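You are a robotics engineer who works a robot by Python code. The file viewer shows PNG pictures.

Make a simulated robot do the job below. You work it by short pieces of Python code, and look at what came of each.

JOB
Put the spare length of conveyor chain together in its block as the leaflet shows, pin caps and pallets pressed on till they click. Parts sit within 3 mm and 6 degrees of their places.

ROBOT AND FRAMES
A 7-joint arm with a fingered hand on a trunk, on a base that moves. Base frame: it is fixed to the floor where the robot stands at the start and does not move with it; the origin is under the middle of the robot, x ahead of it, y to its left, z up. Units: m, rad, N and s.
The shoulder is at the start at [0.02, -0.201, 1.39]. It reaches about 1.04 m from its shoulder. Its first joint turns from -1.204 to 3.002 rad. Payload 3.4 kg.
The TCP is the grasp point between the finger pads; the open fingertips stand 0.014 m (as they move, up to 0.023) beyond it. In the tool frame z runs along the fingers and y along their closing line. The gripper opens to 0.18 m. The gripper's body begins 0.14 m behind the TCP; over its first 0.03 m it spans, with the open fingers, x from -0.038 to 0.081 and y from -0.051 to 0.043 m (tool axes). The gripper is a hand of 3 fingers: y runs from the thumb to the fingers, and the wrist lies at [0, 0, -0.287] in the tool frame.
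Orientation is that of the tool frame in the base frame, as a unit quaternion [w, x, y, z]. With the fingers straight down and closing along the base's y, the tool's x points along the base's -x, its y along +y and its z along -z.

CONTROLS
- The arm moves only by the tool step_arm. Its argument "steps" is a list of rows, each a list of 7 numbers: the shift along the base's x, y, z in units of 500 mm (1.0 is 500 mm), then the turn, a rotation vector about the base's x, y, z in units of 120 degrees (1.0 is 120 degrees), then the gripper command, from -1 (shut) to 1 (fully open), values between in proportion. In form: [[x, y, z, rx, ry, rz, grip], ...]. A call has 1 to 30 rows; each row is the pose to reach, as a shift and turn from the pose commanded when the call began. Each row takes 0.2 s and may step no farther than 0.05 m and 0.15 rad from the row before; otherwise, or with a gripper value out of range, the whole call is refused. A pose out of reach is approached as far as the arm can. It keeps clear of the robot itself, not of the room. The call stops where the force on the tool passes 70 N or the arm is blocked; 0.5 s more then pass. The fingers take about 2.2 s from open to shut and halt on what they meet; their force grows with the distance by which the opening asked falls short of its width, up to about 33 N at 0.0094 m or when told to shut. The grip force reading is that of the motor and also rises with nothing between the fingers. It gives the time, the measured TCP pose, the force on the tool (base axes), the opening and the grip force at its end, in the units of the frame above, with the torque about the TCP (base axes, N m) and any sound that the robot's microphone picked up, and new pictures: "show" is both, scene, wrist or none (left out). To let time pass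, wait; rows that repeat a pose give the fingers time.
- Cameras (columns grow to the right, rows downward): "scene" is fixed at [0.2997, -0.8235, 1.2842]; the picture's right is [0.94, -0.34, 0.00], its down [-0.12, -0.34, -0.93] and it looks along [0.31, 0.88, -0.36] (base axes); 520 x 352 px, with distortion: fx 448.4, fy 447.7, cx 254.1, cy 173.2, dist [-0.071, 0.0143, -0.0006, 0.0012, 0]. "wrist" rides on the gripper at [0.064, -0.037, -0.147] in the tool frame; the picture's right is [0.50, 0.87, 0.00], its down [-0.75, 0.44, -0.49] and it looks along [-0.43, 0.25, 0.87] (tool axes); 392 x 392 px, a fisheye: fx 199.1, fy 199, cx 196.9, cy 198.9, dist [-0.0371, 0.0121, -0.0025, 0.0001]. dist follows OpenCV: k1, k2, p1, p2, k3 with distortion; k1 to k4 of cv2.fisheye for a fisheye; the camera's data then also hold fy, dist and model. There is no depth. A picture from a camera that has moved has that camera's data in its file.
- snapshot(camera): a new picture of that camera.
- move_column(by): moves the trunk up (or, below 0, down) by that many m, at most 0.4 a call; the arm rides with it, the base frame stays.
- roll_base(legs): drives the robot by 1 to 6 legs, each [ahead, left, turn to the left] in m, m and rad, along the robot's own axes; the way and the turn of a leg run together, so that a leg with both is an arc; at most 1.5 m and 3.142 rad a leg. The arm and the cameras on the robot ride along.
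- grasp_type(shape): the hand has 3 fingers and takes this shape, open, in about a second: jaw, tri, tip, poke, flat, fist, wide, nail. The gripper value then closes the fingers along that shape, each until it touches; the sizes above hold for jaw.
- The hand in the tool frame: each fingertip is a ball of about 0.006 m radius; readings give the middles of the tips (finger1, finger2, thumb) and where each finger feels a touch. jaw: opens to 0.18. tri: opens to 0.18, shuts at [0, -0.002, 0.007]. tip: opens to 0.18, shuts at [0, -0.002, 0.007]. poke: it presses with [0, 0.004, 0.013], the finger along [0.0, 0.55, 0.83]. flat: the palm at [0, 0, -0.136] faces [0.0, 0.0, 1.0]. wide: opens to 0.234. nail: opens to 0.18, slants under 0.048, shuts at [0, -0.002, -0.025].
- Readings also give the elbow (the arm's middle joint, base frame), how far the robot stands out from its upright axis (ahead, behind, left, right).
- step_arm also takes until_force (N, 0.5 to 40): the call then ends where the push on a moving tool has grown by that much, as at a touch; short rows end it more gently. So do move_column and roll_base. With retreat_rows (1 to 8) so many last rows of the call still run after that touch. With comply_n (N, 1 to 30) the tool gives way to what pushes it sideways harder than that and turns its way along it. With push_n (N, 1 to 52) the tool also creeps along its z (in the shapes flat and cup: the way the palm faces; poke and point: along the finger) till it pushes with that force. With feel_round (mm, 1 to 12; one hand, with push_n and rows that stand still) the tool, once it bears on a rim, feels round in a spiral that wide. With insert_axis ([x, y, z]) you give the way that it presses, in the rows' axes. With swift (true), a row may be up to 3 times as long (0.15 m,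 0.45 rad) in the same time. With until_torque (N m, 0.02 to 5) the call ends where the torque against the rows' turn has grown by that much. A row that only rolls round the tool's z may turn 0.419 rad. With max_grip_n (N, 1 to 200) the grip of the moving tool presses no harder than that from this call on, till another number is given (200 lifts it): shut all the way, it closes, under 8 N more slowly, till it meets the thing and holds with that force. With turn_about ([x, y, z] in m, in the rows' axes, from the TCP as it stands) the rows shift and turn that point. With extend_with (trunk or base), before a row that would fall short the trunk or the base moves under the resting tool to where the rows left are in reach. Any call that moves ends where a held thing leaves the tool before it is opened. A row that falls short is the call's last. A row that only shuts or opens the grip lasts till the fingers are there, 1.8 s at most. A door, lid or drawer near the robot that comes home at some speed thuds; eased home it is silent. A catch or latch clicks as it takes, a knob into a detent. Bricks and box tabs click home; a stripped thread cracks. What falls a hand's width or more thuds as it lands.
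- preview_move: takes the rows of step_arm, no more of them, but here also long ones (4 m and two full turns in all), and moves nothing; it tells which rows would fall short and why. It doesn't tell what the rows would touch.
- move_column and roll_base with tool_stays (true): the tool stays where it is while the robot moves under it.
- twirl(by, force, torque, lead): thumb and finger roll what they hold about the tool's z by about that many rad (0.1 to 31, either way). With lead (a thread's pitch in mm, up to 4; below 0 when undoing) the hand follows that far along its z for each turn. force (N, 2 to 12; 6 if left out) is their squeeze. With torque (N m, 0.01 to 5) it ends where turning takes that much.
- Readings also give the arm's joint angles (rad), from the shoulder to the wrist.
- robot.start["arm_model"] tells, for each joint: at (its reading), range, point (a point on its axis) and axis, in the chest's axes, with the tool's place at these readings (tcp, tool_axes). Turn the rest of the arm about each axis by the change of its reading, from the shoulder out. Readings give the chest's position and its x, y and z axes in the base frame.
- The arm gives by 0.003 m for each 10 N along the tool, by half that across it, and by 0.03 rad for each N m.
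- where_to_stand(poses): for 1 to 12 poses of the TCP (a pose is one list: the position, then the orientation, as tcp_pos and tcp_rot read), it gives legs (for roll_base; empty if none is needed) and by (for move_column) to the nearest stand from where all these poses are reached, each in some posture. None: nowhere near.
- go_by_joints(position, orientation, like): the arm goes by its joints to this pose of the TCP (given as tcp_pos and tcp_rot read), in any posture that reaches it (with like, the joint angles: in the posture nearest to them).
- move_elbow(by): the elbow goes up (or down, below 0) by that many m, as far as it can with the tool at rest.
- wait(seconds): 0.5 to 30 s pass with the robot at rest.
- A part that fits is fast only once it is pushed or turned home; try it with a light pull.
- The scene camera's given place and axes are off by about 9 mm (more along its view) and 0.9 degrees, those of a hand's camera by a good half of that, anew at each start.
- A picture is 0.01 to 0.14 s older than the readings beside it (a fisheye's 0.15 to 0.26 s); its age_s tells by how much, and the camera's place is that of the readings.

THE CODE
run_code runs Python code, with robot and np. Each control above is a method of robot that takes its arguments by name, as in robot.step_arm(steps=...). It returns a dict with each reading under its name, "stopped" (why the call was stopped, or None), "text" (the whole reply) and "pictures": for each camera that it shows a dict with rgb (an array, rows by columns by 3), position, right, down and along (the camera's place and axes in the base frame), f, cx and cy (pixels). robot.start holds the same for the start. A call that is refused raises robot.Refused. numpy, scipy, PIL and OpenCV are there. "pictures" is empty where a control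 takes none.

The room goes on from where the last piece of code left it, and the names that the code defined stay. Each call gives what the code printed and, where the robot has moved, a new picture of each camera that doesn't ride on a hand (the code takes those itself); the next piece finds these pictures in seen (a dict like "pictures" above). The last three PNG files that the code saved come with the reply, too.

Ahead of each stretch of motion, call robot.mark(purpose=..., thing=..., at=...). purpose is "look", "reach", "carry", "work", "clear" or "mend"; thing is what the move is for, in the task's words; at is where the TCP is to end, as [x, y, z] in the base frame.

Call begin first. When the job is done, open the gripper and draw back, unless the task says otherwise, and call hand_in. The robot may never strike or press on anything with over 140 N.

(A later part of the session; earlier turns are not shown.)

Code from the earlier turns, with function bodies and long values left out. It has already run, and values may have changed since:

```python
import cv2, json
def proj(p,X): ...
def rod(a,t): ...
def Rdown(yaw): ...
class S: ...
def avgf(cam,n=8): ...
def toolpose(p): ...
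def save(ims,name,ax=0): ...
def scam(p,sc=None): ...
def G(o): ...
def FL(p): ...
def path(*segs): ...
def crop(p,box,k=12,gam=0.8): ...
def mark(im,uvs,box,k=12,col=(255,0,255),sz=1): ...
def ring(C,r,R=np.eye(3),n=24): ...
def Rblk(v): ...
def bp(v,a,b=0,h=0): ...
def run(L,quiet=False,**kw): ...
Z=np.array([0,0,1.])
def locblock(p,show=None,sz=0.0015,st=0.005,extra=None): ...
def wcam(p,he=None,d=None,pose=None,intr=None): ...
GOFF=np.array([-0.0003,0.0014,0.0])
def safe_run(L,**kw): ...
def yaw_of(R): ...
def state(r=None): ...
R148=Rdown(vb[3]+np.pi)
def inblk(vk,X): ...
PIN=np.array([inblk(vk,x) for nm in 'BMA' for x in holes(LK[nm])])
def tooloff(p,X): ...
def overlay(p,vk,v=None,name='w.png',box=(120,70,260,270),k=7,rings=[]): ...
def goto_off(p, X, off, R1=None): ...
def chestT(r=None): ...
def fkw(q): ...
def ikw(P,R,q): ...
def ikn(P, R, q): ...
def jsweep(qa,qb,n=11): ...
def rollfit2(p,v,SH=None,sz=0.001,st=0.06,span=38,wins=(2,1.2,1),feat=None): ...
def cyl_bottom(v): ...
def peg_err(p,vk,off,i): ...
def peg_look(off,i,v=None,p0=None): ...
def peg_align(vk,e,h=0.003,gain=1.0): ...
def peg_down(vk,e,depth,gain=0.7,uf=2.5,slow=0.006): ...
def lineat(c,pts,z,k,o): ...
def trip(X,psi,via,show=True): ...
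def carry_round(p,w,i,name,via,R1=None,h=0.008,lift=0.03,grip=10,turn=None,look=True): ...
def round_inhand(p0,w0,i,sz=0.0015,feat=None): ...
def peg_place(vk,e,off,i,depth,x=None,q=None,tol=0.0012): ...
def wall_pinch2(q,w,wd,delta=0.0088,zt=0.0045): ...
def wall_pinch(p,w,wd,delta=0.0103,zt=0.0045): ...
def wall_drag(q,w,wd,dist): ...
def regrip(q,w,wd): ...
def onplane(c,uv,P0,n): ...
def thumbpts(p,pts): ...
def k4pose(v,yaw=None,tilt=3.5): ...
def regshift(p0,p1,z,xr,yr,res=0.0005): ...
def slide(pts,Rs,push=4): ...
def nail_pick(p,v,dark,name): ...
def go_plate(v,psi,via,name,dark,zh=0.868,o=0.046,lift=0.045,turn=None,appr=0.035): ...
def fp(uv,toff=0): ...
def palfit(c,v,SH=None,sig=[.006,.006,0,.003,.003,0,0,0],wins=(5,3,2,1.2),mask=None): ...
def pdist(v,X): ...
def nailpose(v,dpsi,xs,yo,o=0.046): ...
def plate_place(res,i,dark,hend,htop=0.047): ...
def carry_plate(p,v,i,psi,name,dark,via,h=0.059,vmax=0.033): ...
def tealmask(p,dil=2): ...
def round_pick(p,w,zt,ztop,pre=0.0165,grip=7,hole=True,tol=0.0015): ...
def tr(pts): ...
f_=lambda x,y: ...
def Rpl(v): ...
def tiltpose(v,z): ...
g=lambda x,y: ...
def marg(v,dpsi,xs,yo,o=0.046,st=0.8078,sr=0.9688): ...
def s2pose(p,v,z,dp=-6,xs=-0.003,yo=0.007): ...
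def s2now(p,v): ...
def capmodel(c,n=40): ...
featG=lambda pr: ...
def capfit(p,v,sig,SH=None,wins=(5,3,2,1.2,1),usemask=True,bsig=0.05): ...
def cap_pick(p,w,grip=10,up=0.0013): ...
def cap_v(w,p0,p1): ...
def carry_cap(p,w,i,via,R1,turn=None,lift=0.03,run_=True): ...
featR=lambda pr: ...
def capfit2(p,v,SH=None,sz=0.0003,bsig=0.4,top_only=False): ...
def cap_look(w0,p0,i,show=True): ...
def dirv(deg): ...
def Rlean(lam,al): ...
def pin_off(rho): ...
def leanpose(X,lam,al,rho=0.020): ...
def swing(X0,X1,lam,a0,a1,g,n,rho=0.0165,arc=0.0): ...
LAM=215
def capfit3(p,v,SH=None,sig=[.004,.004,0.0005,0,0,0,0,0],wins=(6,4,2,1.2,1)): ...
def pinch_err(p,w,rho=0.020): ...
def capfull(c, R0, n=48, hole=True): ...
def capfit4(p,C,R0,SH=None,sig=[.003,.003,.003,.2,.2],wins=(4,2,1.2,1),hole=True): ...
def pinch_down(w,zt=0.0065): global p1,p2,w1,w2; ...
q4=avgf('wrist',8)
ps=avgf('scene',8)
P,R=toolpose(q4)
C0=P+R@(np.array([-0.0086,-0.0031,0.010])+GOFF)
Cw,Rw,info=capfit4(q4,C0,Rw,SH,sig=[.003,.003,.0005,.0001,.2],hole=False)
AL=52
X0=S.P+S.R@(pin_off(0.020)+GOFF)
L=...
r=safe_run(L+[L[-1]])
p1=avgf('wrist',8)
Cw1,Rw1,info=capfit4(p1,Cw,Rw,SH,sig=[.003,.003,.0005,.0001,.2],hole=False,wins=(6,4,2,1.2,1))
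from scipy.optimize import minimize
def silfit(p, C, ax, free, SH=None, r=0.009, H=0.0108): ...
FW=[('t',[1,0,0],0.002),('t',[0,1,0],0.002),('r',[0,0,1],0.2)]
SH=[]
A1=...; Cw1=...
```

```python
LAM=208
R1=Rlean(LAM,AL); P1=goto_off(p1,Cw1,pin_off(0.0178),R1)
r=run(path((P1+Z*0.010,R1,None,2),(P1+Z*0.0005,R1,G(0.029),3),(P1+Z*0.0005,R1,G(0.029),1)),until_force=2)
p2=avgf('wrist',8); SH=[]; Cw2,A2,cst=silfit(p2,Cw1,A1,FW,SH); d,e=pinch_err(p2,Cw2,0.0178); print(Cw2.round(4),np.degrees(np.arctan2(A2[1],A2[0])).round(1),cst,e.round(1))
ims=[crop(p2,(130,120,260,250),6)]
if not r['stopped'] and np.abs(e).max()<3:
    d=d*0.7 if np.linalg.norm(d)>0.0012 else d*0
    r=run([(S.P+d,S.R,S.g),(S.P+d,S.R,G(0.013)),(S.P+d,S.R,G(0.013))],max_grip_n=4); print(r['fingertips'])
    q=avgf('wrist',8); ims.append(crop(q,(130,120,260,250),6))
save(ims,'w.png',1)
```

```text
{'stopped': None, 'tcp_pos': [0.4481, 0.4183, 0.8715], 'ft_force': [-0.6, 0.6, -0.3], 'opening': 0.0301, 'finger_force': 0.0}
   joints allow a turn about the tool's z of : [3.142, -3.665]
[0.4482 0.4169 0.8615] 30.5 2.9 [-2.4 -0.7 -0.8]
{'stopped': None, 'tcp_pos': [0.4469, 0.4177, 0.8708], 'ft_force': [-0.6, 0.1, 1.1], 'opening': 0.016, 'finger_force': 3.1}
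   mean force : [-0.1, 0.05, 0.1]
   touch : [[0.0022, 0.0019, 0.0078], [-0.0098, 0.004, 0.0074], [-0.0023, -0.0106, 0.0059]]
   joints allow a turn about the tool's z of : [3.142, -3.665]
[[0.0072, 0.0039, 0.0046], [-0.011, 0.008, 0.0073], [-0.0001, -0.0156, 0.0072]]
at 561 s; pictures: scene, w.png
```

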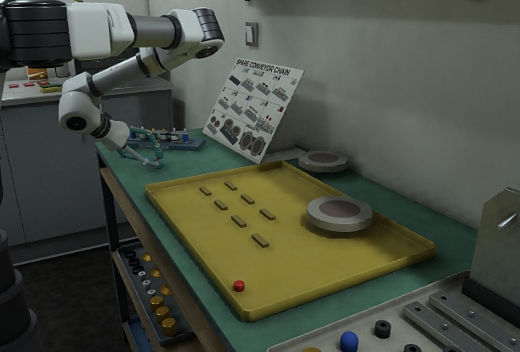

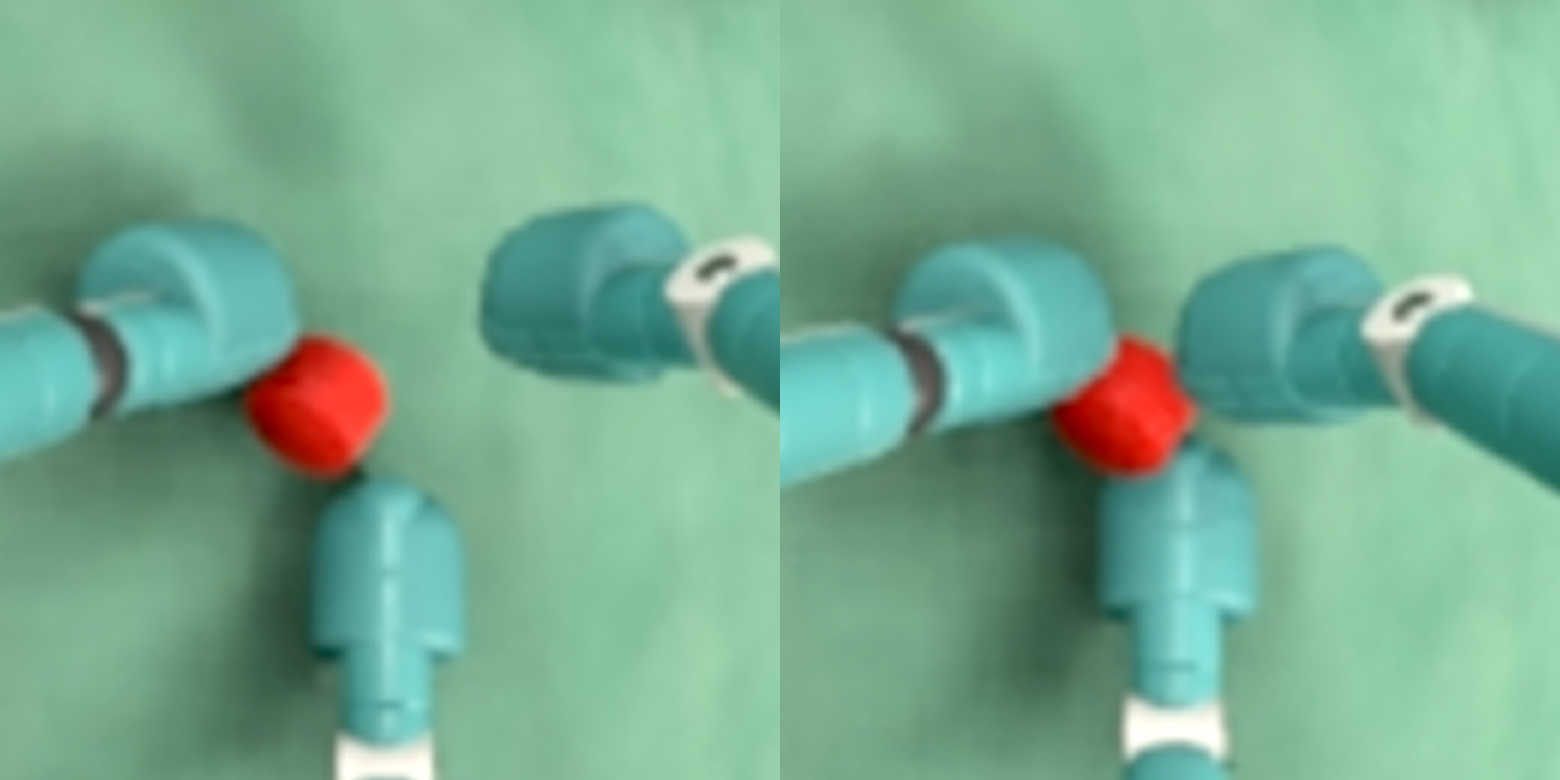

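```python
X0=S.P+S.R@(pin_off(0.0160)+GOFF); X1=np.r_[X0[:2],0.8525+0.0145]
Ls=[(S.P+Z*0.003,S.R,S.g)]+swing(X0+Z*0.004,X1,LAM,AL,-4,S.g,11,rho=0.0160,arc=0.001)
r=safe_run(Ls); print(r['fingertips'])
t=r.get('touch')
if t and t[1] and t[2] and not r['stopped']:
    r=run(path((S.P-Z*0.012,S.R,None,8)),until_force=1.8); print(r['fingertips'])
q3=avgf('wrist',8); Pa,Ra=toolpose(p2); Pb,Rb=toolpose(q3); SH=[]; ps=avgf('scene',8)
C3,A3,cst=silfit(q3,Pb+Rb@Ra.T@(Cw2-Pa),Rb@Ra.T@A2,[('t',[1,0,0],0.001),('t',[0,1,0],0.001),('r',np.cross(Z,dirv(LAM+180)),0.2)],SH); print(C3.round(4),'angle',np.degrees(np.arccos(A3[2])).round(1),cst)
save(SH+[crop(q3,(130,120,260,250),5),crop(ps,(135,135,185,175),12)],'w.png',1)
```

```text
{'stopped': None, 'tcp_pos': [0.4563, 0.4238, 0.8733], 'ft_force': [-1.4, 0.0, -0.5], 'opening': 0.0144, 'finger_force': 4.1}
   touch : [[0.0009, 0.0007, 0.0079], [-0.0107, 0.0041, 0.0061], [-0.0019, -0.0113, 0.007]]
   joints allow a turn about the tool's z of : [3.665, -2.094]
[[0.006, 0.0026, 0.0071], [-0.0118, 0.0072, 0.0082], [-0.0001, -0.0156, 0.0072]]
{'stopped': "stopped in row 7: the force on the tool changed by as much as was asked; the commanded pose now lies on the row's line, as far along as the tool got", 'tcp_pos': [0.456, 0.424, 0.866], 'ft_force': [-0.3, 0.6, 0.4], 'opening': 0.0148, 'finger_force': 4.0}
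   touch : [[0.0014, 0.0007, 0.0078], [-0.0111, 0.0043, 0.0072], [-0.002, -0.0115, 0.0057]]
   joints allow a turn about the tool's z of : [3.665, -2.094]
   stopped in row 7 : the force on the tool changed by as much as was asked; the commanded pose now lies on the row's line, as far along as the tool got
[[0.0065, 0.0047, 0.0062], [-0.0118, 0.0072, 0.0082], [-0.0001, -0.0156, 0.0072]]
[0.4498 0.4179 0.8615] angle 164.8 9.6
at 566 s; pictures: scene, w.png
```

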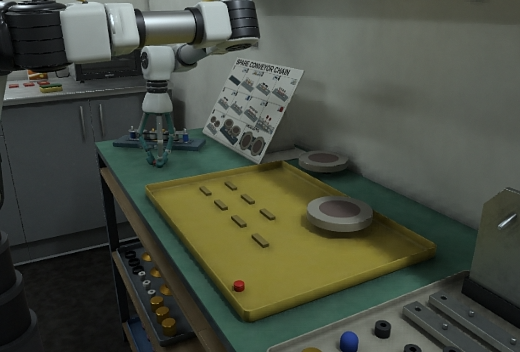

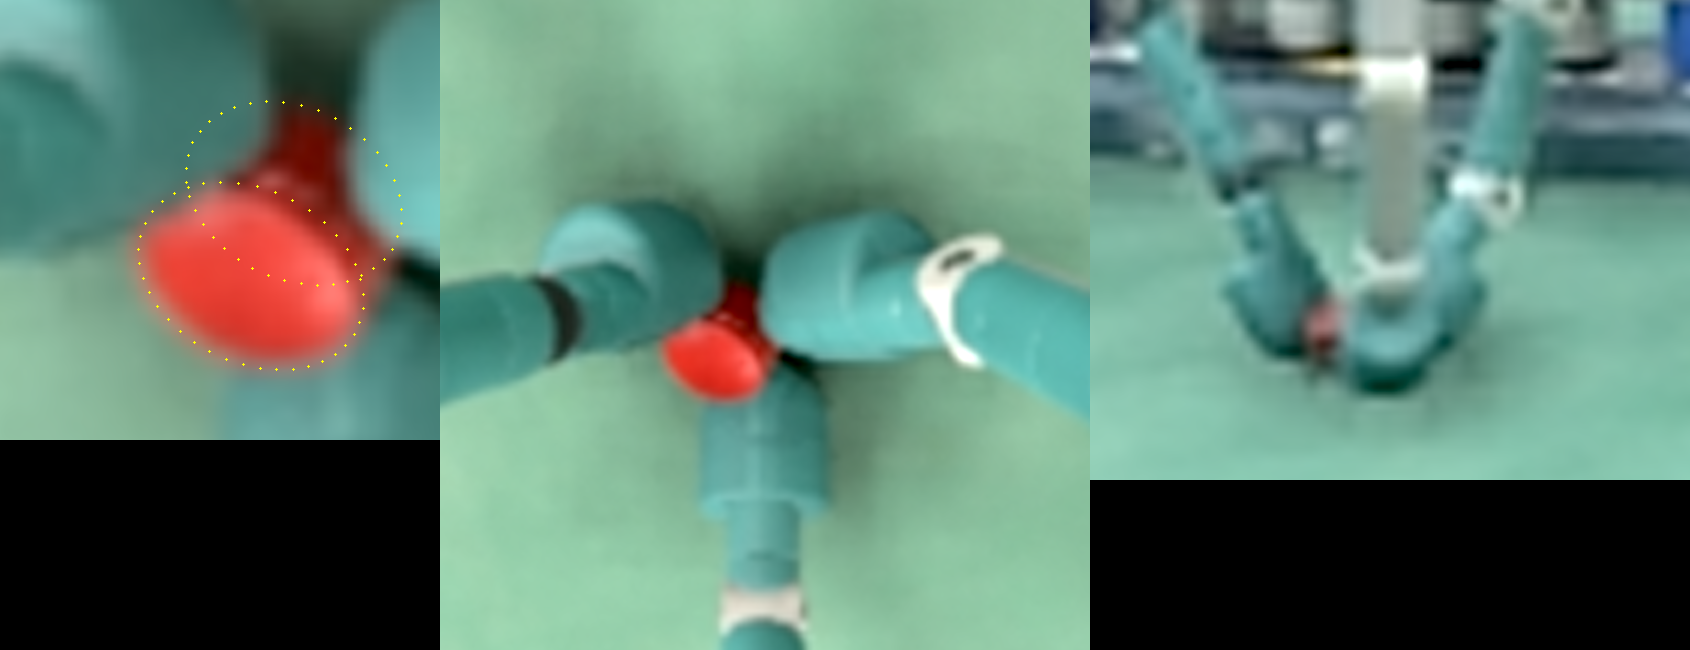

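```python
r=run([(S.P+Z*0.0005,S.R,G(0.020)),(S.P+Z*0.0015,S.R,G(0.025)),(S.P+Z*0.002,S.R,G(0.030)),(S.P+Z*0.002,S.R,G(0.030))]); print(r['fingertips'])
q4=avgf('wrist',8); SH=[]
C4,A4,cst=silfit(q4,np.r_[C3[:2],0.8579],Z,[('t',[1,0,0],0.002),('t',[0,1,0],0.002),('r',np.cross(Z,dirv(LAM+180)),0.05)],SH); print(C4.round(4),A4.round(3),cst,tooloff(q4,C4).round(4))
save(SH+[crop(q4,(130,120,260,250),6)],'w.png',1)
```

```text
{'stopped': None, 'tcp_pos': [0.4572, 0.4247, 0.8677], 'ft_force': [-0.3, 0.3, 0.2], 'opening': 0.0293, 'finger_force': 0.0}
   joints allow a turn about the tool's z of : [3.665, -2.094]
[[0.018, 0.0102, 0.007], [-0.0192, 0.0106, 0.0084], [-0.0005, -0.0214, 0.0073]]
[0.4501 0.419  0.8579] [0.026 0.014 1.   ] 7.4 [-0.0061 -0.0033  0.0113]
at 567 s; pictures: scene, w.png
```

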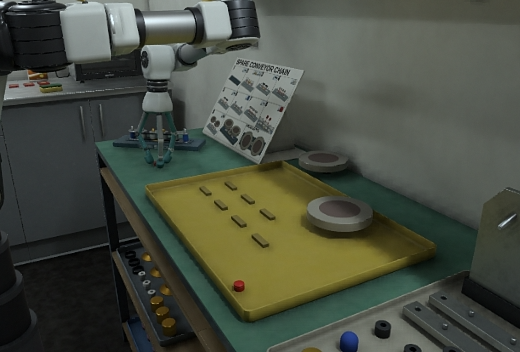

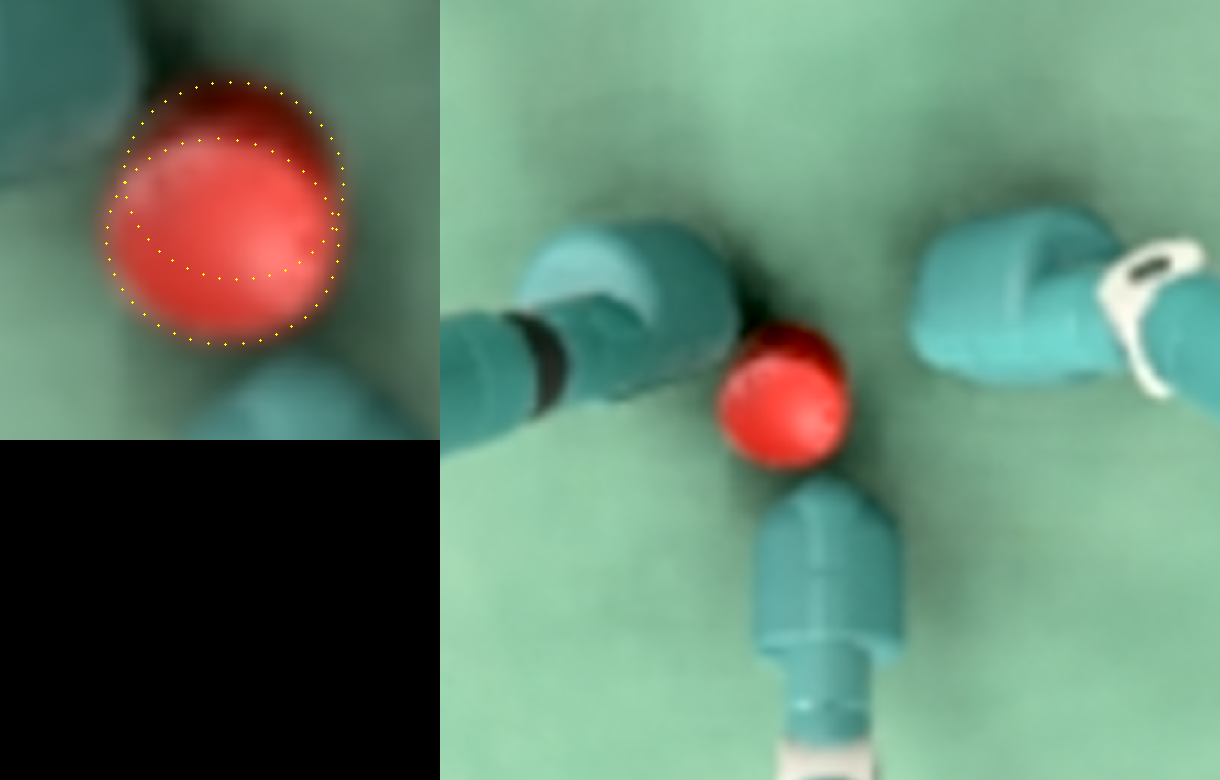

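```python
CH=0.0108
def cap_down_grip(q,w,zf,grip=7,up=0.0012):
    o=tooloff(q,w[:3]); P1=goto_off(q,w[:3],[0,0,0.0135]); d=P1-S.P; dz=d[2]; d[2]=0
    n=max(1,int(np.ceil(-dz/0.005)))
    r=run(path((S.P+d*0.75+Z*min(-0.0005,dz+0.003),S.R,None,n),(S.P+d*0.75+Z*(dz-0.004),S.R,None,4)),until_force=2)
    q=avgf('wrist',6); w,info=capfit2(q,np.r_[w[:2],zf,w[3:]]); o=tooloff(q,w[:3]); print('down',o.round(4),info)
    if not r['stopped'] or o[2]>0.0168 or np.linalg.norm(o[:2])>0.004: save([crop(q,(130,120,260,250),6)],'w.png'); return q,w,False
    d=goto_off(q,w[:3],[0,0,o[2]])-S.P; d[2]=0
    if np.linalg.norm(d)<0.001: d*=0
    P1=S.P+d*0.8+Z*up
    r=run([(P1,S.R,S.g),(P1,S.R,-1.0)],max_grip_n=grip)
    q2=avgf('wrist',8); SH=[]; w2,info=capfit2(q2,w,SH); o=tooloff(q2,w2[:3]); print('held',o.round(4),info,r['fingertips']); save(SH+[crop(q2,(130,120,260,250),6)],'w.png',1)
    return q2,w2,bool(r.get('touch')) and all(r['touch']) and np.linalg.norm(o[:2])<0.003
w=np.r_[C4[:2],0.8525,0.009,CH,0.0003,0,0]
R1=Rdown(np.radians(LAM+30-8)); P1=goto_off(q4,w[:3],[0,0,0.018],R1)
robot.mark(purpose='reach',thing='pin cap',at=P1.round(3).tolist())
r=run(path((P1,R1,G(0.028),2),(P1,R1,None,1)),quiet=True)
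q=avgf('wrist',6); w,info=capfit2(q,w); print(tooloff(q,w[:3]).round(4),info)
p2,w2,ok=cap_down_grip(q,w,0.8525); print(ok)
```

```text
[-0.0013  0.0006  0.0195] {'n': 37, 'N': 60, 'med': 0.08, 'inl': 0.97, 'bias': 0.31}
{'stopped': "stopped in row 5: the force on the tool changed by as much as was asked; the commanded pose now lies on the row's line, as far along as the tool got", 'tcp_pos': [0.45, 0.42, 0.8654], 'ft_force': [-0.4, 0.3, 1.1], 'opening': 0.0281, 'finger_force': 0.1}
   touch : [None, [-0.017, 0.011, 0.0155], None]
   joints allow a turn about the tool's z of : [3.491, -2.443]
   stopped in row 5 : the force on the tool changed by as much as was asked; the commanded pose now lies on the row's line, as far along as the tool got
down [ 0.0003 -0.0013  0.0132] {'n': 36, 'N': 60, 'med': 0.05, 'inl': 0.94, 'bias': 0.1}
{'stopped': None, 'tcp_pos': [0.4496, 0.4201, 0.8658], 'ft_force': [-1.1, -0.1, -0.9], 'opening': 0.0153, 'finger_force': 7.2}
   touch : [[0.0074, 0.0053, 0.006], [-0.0079, 0.0054, 0.005], [0.0003, -0.0078, 0.0056]]
   joints allow a turn about the tool's z of : [3.491, -2.443]
held [-0.0004  0.0013  0.015 ] {'n': 38, 'N': 60, 'med': 0.2, 'inl': 0.89, 'bias': 0.27} [[0.0126, 0.0063, 0.0068], [-0.0104, 0.0053, 0.0067], [0.0007, -0.0116, 0.0073]]
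True
at 571 s; pictures: scene, w.png
```

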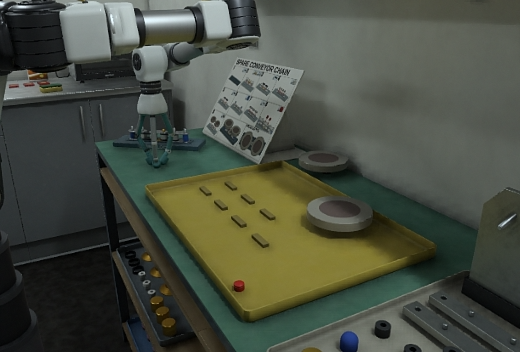

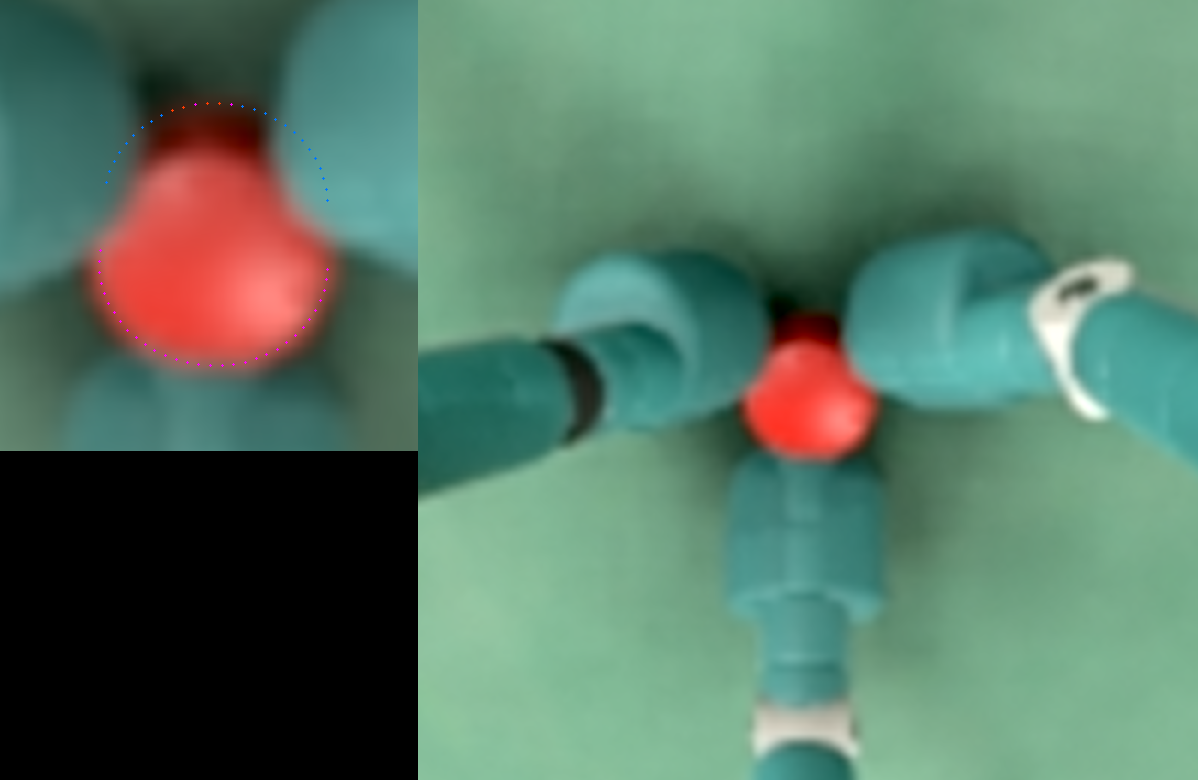

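```python
r=carry_cap(p2,w2,2,[[0.452,0.45,0.925],[0.455,0.52,0.955]],R148,turn=np.radians(148.3)-yaw_of(S.R)%(2*np.pi)); state()
if r is not None and not r['stopped']:
    q4,vk,w4,e=cap_look(w2,p2,2)
    for k in range(3):
        peg_align(vk,e,h=0.0025,gain=1.0 if k==0 else 0.8); q5,vk,w5,e=cap_look(w4,q4,2)
        if np.linalg.norm(e[:2])<0.0006: break
```

```text
{'stopped': None, 'tcp_pos': [0.4741, 0.6287, 0.9344], 'ft_force': [0.2, -0.1, -0.9], 'opening': 0.0152, 'finger_force': 7.5}
   mean force : [0.03, 0.18, 0.25]
   touch : [[0.0087, 0.0049, 0.0064], [-0.008, 0.0051, 0.006], [-0.0005, -0.0076, 0.0062]]
   joints allow a turn about the tool's z of : [2.443, -3.491]
t 575.2 elbow [0.5141, 0.2761, 1.2797] q [1.724, 0.534, -1.899, 1.037, -1.356, 1.393, 0.583] tips [[0.0115, 0.0065, 0.0066], [-0.0113, 0.0068, 0.007], [-0.0002, -0.0124, 0.007]]
in hand [-0.0007  0.0013  0.015 ] {'n': 31, 'N': 60, 'med': 0.07, 'inl': 1.0, 'bias': 0.38} err [-0.2  -1.55 10.14]
in hand [-0.0012  0.0011  0.015 ] {'n': 31, 'N': 60, 'med': 0.1, 'inl': 0.97, 'bias': 0.44} err [-1.61 -0.47  2.93]
in hand [-0.0013  0.0012  0.015 ] {'n': 39, 'N': 60, 'med': 0.12, 'inl': 0.82, 'bias': 0.28} err [-0.39 -0.5   0.46]
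in hand [-0.0012  0.0011  0.015 ] {'n': 35, 'N': 60, 'med': 0.13, 'inl': 0.94, 'bias': 0.35} err [-0.22  0.86  2.28]
at 577 s; pictures: scene, w.png, f.png
```

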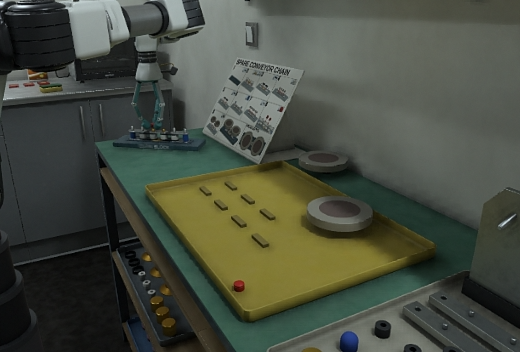

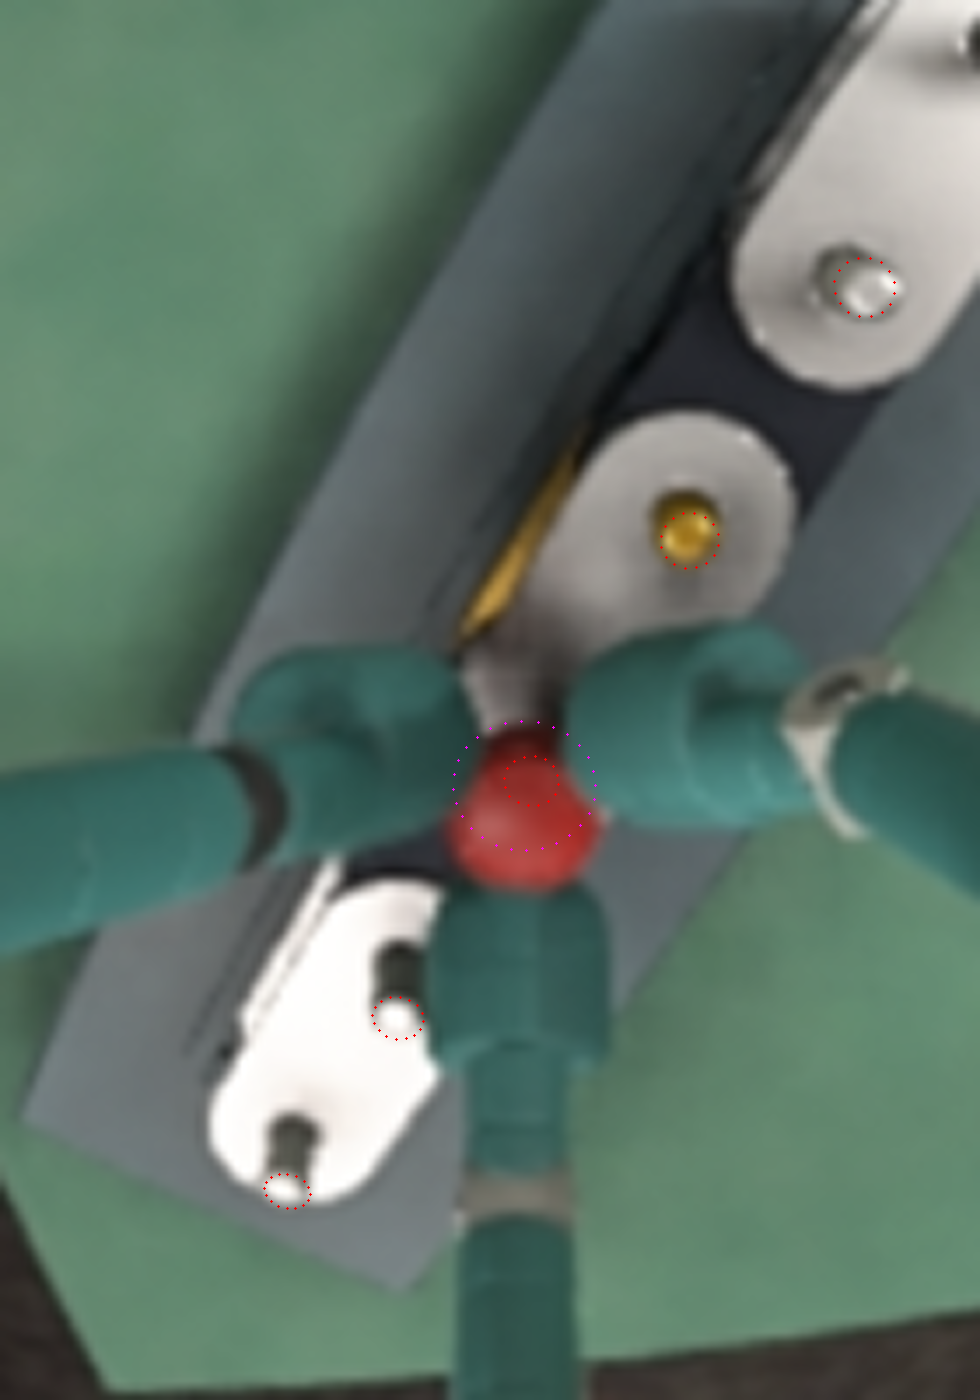

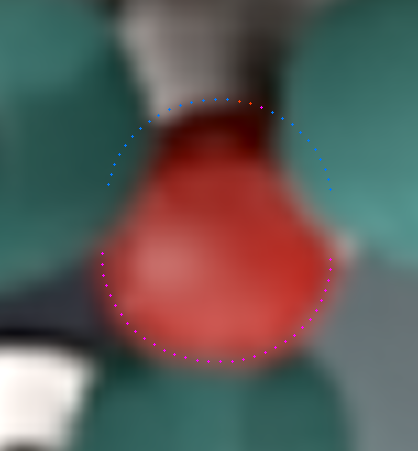

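```python
r=peg_down(vk,e,0.009,gain=0.5,uf=3,slow=0.009); q6,vk,w6,e=cap_look(w5,q5,2)
ps=avgf('scene',16); save([crop(ps,(125,110,185,155),20)],'s.png')
```

```text
{'stopped': "stopped in row 7: the force on the tool changed by as much as was asked; the commanded pose now lies on the row's line, as far along as the tool got", 'tcp_pos': [0.4774, 0.6316, 0.9207], 'ft_force': [-1.0, 0.2, 1.9], 'opening': 0.0154, 'finger_force': 7.6}
   touch : [[0.0084, 0.0052, 0.0065], [-0.0078, 0.0054, 0.0062], [-0.001, -0.0079, 0.0062]]
   joints allow a turn about the tool's z of : [2.443, -3.491]
   stopped in row 7 : the force on the tool changed by as much as was asked; the commanded pose now lies on the row's line, as far along as the tool got
in hand [-0.0014  0.0015  0.015 ] {'n': 35, 'N': 60, 'med': 0.1, 'inl': 0.94, 'bias': 0.16} err [ 0.02  1.82 -3.58]
at 579 s; pictures: scene, w.png, f.png, s.png
```

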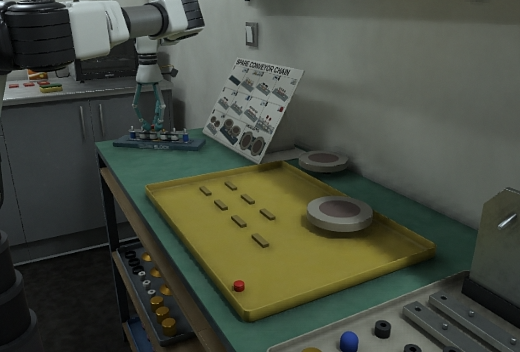

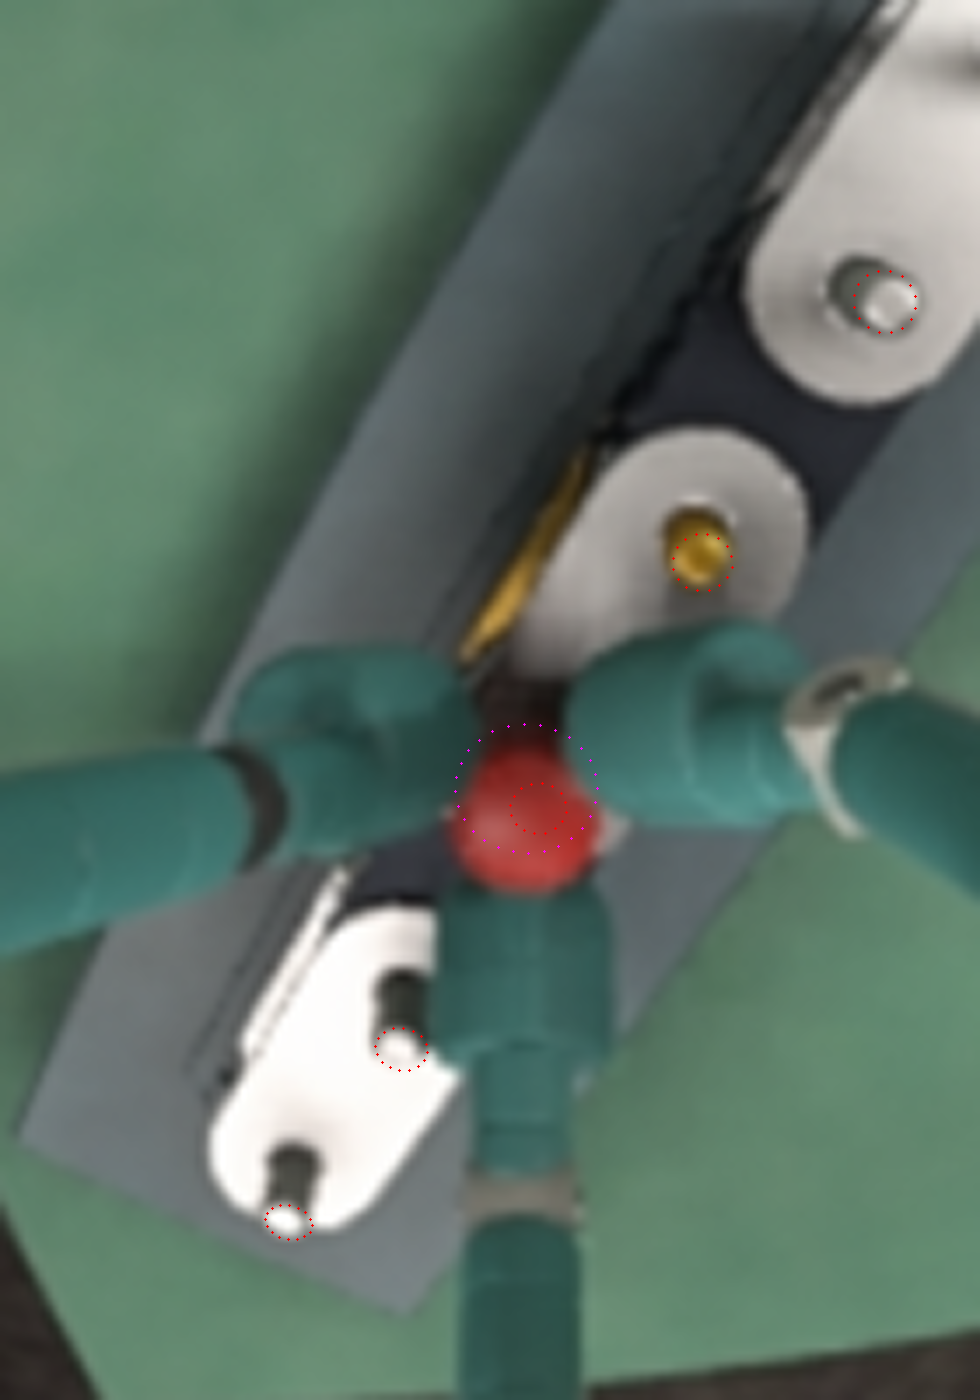

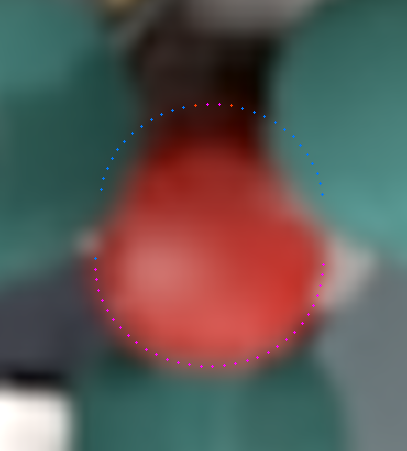

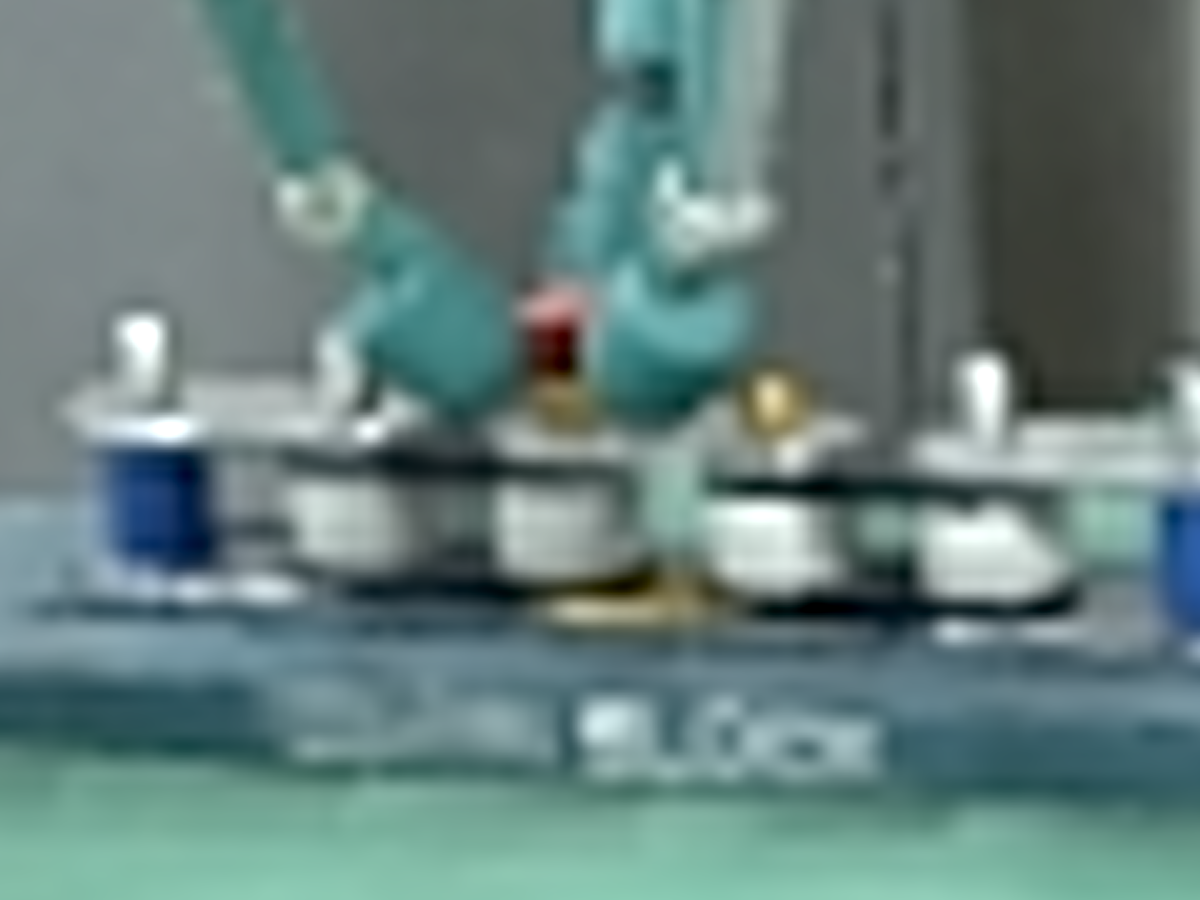

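```python
cs=scam(ps); box=(135,112,175,148); k=30
im=crop(ps,box,k); im2=im.copy()
def dots(im,X,col):
    for x in X: cv2.circle(im,tuple(int(round((a-b+.5)*k-.5)) for a,b in zip(proj(cs,x),box[:2])),2,col,-1)
for j in range(6):
    dots(im2,ring(bp(vk,*PIN[j]),0.0033,np.eye(3),12),(255,0,255)); dots(im2,ring(bp(vk,PIN[j,0],PIN[j,1],0.0333),0.0033,np.eye(3),12),(0,255,255))
dots(im2,ring(w6[:3],0.009,np.eye(3),24),(255,255,0)); dots(im2,ring(w6[:3]+Z*CH,0.009,np.eye(3),24),(255,255,0))
P,R=toolpose(q6)
for t in S.last['fingertips']: dots(im2,[P+R@(np.array(t)+GOFF)],(0,0,255))
save([im2],'s.png'); print(ps.get('age_s'),q6.get('age_s'))
```

```text
0.105 0.166
at 579 s; pictures: s.png
```

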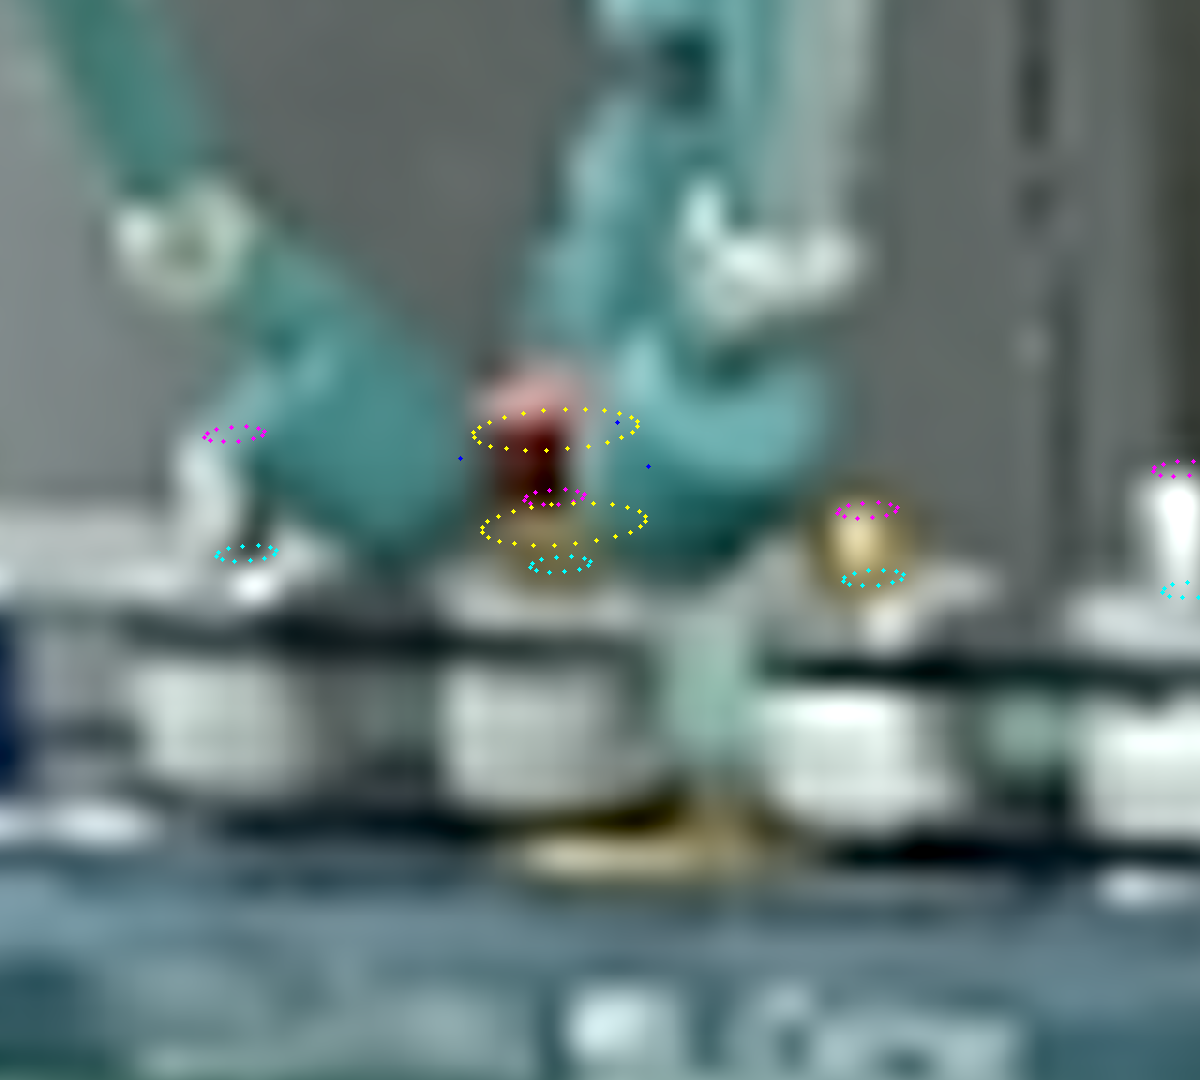

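```python
def cap_inhand(q,w,nread=4):
    # lateral from the finger readings, height from the ray to the cap's top
    r=S.last; T=np.array(r['fingertips'])[:,:2]; A=2*(T[1:]-T[0]); cc=np.linalg.solve(A,(T[1:]**2).sum(1)-(T[0]**2).sum()); tc=np.mean(r['touch'],0)[:2]
    P,R=toolpose(q); c=R.T@(wcam(q)['position']-P)-GOFF; t=tooloff(q,w[:3]+Z*w[4]); d=t-c; d/=d[2]
    lat=(cc+tc)/2; s=((lat-t[:2])@d[:2])/(d[:2]@d[:2]); print('tips',cc.round(4),'touch',tc.round(4),'-> top z',round(t[2]+s,4),'assumed',round(t[2],4))
    return t,d
def cap_look2(w0,p0,i,zb,show=True):
    q=avgf('wrist',8); vk,info=locblock(q); SH=[]; w=cap_v(w0,p0,q); P,R=toolpose(q); c=wcam(q)['position']
    top=w[:3]+Z*w[4]; zt=tooloff(q,top)[2]; ray_=top-c; ray_/=ray_@R[:,2]; w[:3]+=ray_*((zb-w[4])-zt)
    w,inf2=capfit2(q,w,SH,sz=0.00005,top_only=True); o=tooloff(q,w[:3]); cap_inhand(q,w)
    e=inblk(vk,w[:3])-PIN[i]; print('in hand',o.round(4),'err',(e*1000).round(2))
    if show: overlay(q,vk,None,rings=[(w[:3],w[3])]); save(SH,'f.png',1)
    return q,vk,w,e
q6,vk,w6,e=cap_look2(w6,q6,2,0.0114,False)
robot.mark(purpose='mend',thing='pin cap',at=S.P.round(3).tolist())
d=-Rblk(vk)[:,:2]@e[:2]; d[2]=0
r=run([(S.P+Z*0.003,S.R,S.g),(S.P+Z*0.003+d*0.85,S.R,S.g),(S.P+Z*0.002+d*0.85,S.R,S.g),(S.P+Z*0.002+d*0.85,S.R,S.g)])
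q5,vk,w5,e=cap_look2(w6,q6,2,0.0114)
ps=avgf('scene',16); save([crop(ps,box,30)],'s.png')
```

```text
tips [0.0004 0.0003] touch [-0.0001  0.0009] -> top z 0.0008 assumed 0.0006
in hand [0.0002 0.0006 0.0114] err [1.67 2.66 0.03]
{'stopped': None, 'tcp_pos': [0.4753, 0.6309, 0.9227], 'ft_force': [-0.4, -0.2, 0.0], 'opening': 0.0153, 'finger_force': 6.7}
   touch : [[0.007, 0.0049, 0.0064], [-0.008, 0.0038, 0.0058], [-0.0013, -0.0078, 0.0061]]
   joints allow a turn about the tool's z of : [2.443, -3.491]
tips [0.0004 0.0004] touch [-0.0008  0.0003] -> top z 0.0016 assumed 0.0006
in hand [0.0002 0.0002 0.0114] err [0.19 0.66 2.2 ]
at 580 s; pictures: scene, w.png, f.png, s.png
```

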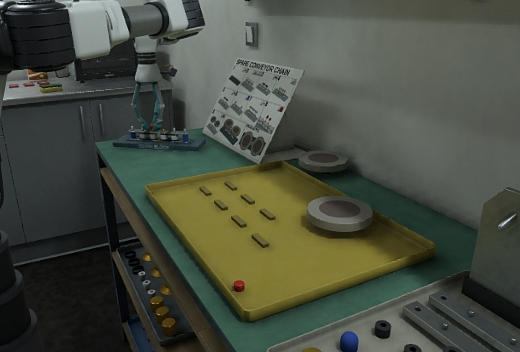

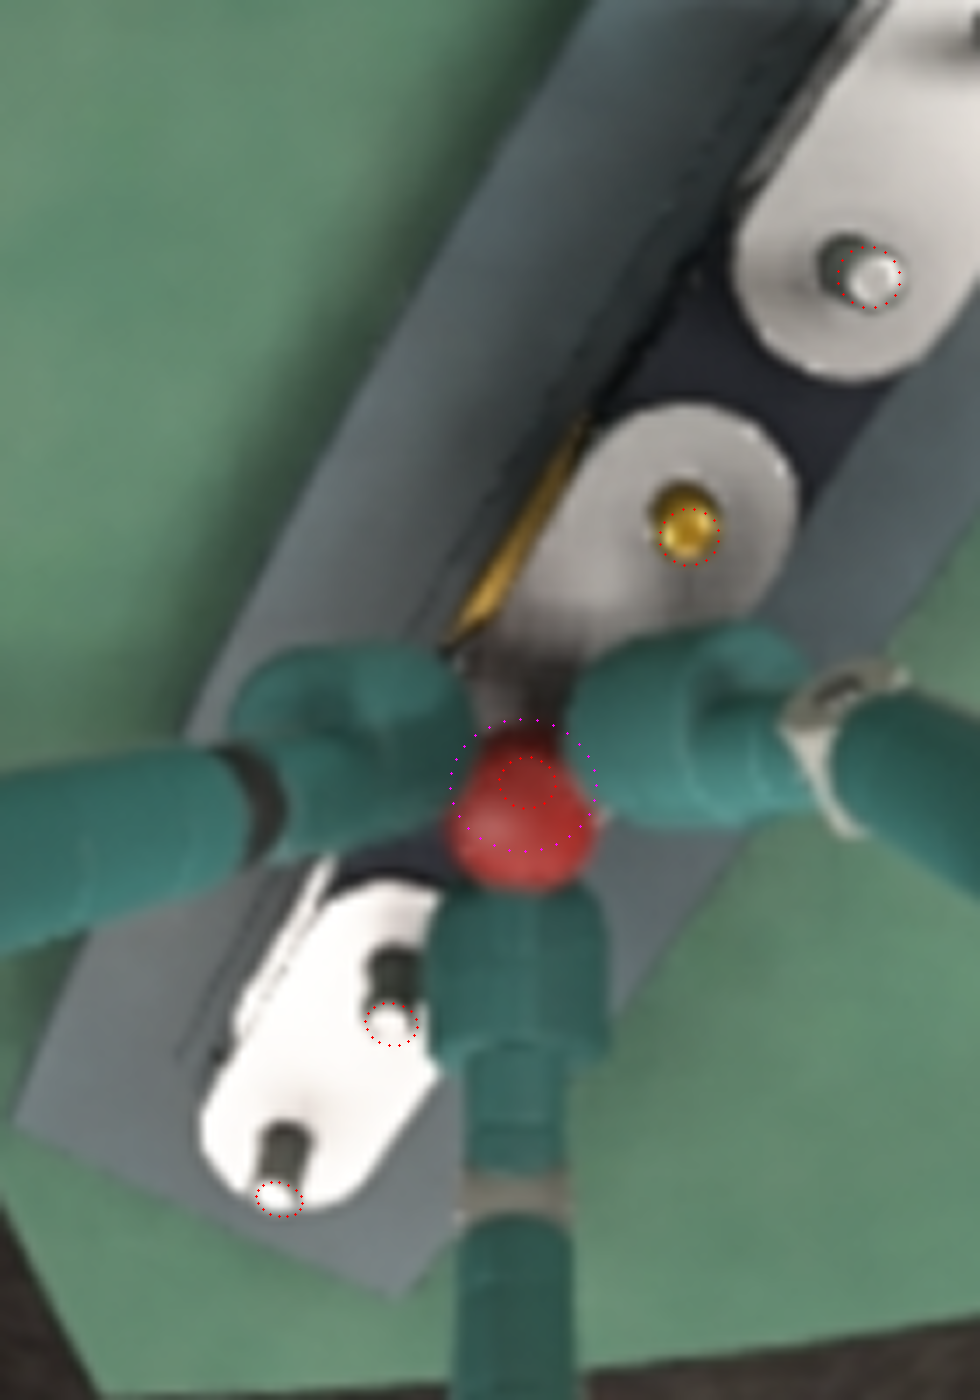

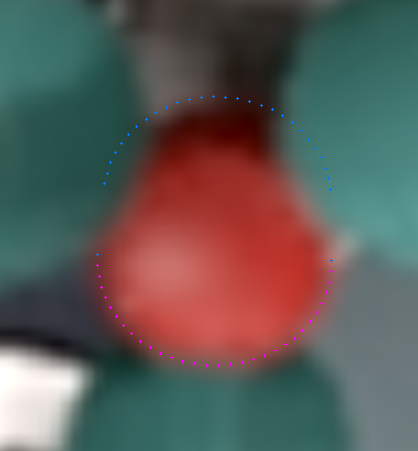

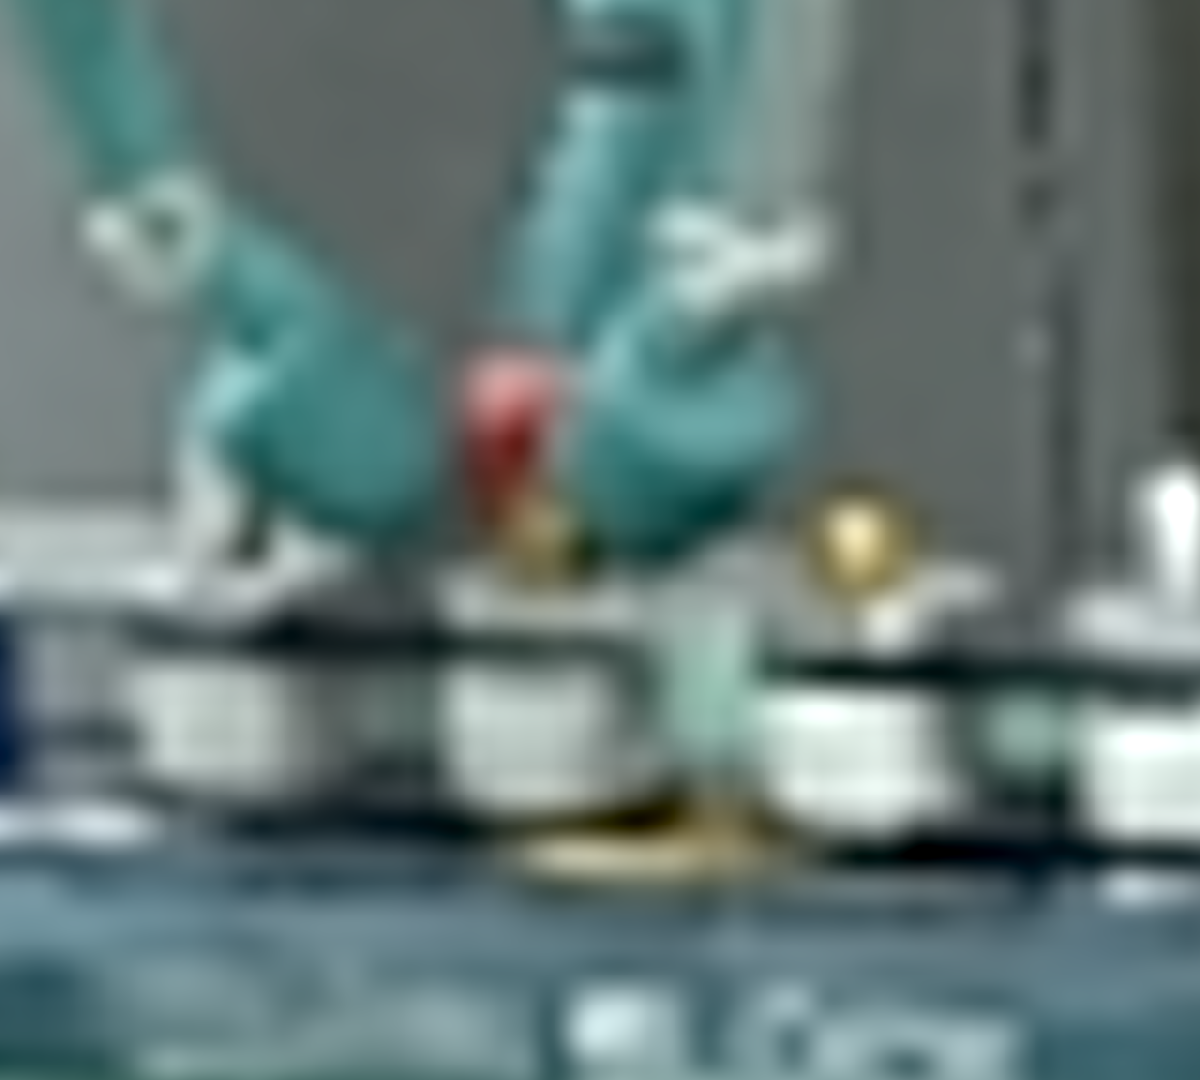

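```python
r=peg_down(vk,e,0.007,gain=0.3,uf=3,slow=0.007); q6,vk,w6,e=cap_look2(w5,q5,2,0.0114)
ps=avgf('scene',16); save([crop(ps,box,30)],'s.png')
```

```text
{'stopped': None, 'tcp_pos': [0.4739, 0.6291, 0.9151], 'ft_force': [0.3, 1.3, 2.0], 'opening': 0.0149, 'finger_force': 6.9}
   touch : [[0.0064, 0.0053, 0.0058], [-0.0086, 0.0048, 0.0055], [-0.0014, -0.0079, 0.0066]]
   joints allow a turn about the tool's z of : [2.443, -3.491]
tips [0.0004 0.0004] touch [-0.0012  0.0007] -> top z 0.0011 assumed 0.0006
in hand [-0.0003  0.0003  0.0114] err [ 0.43 -0.43 -6.1 ]
at 582 s; pictures: scene, w.png, f.png, s.png
```

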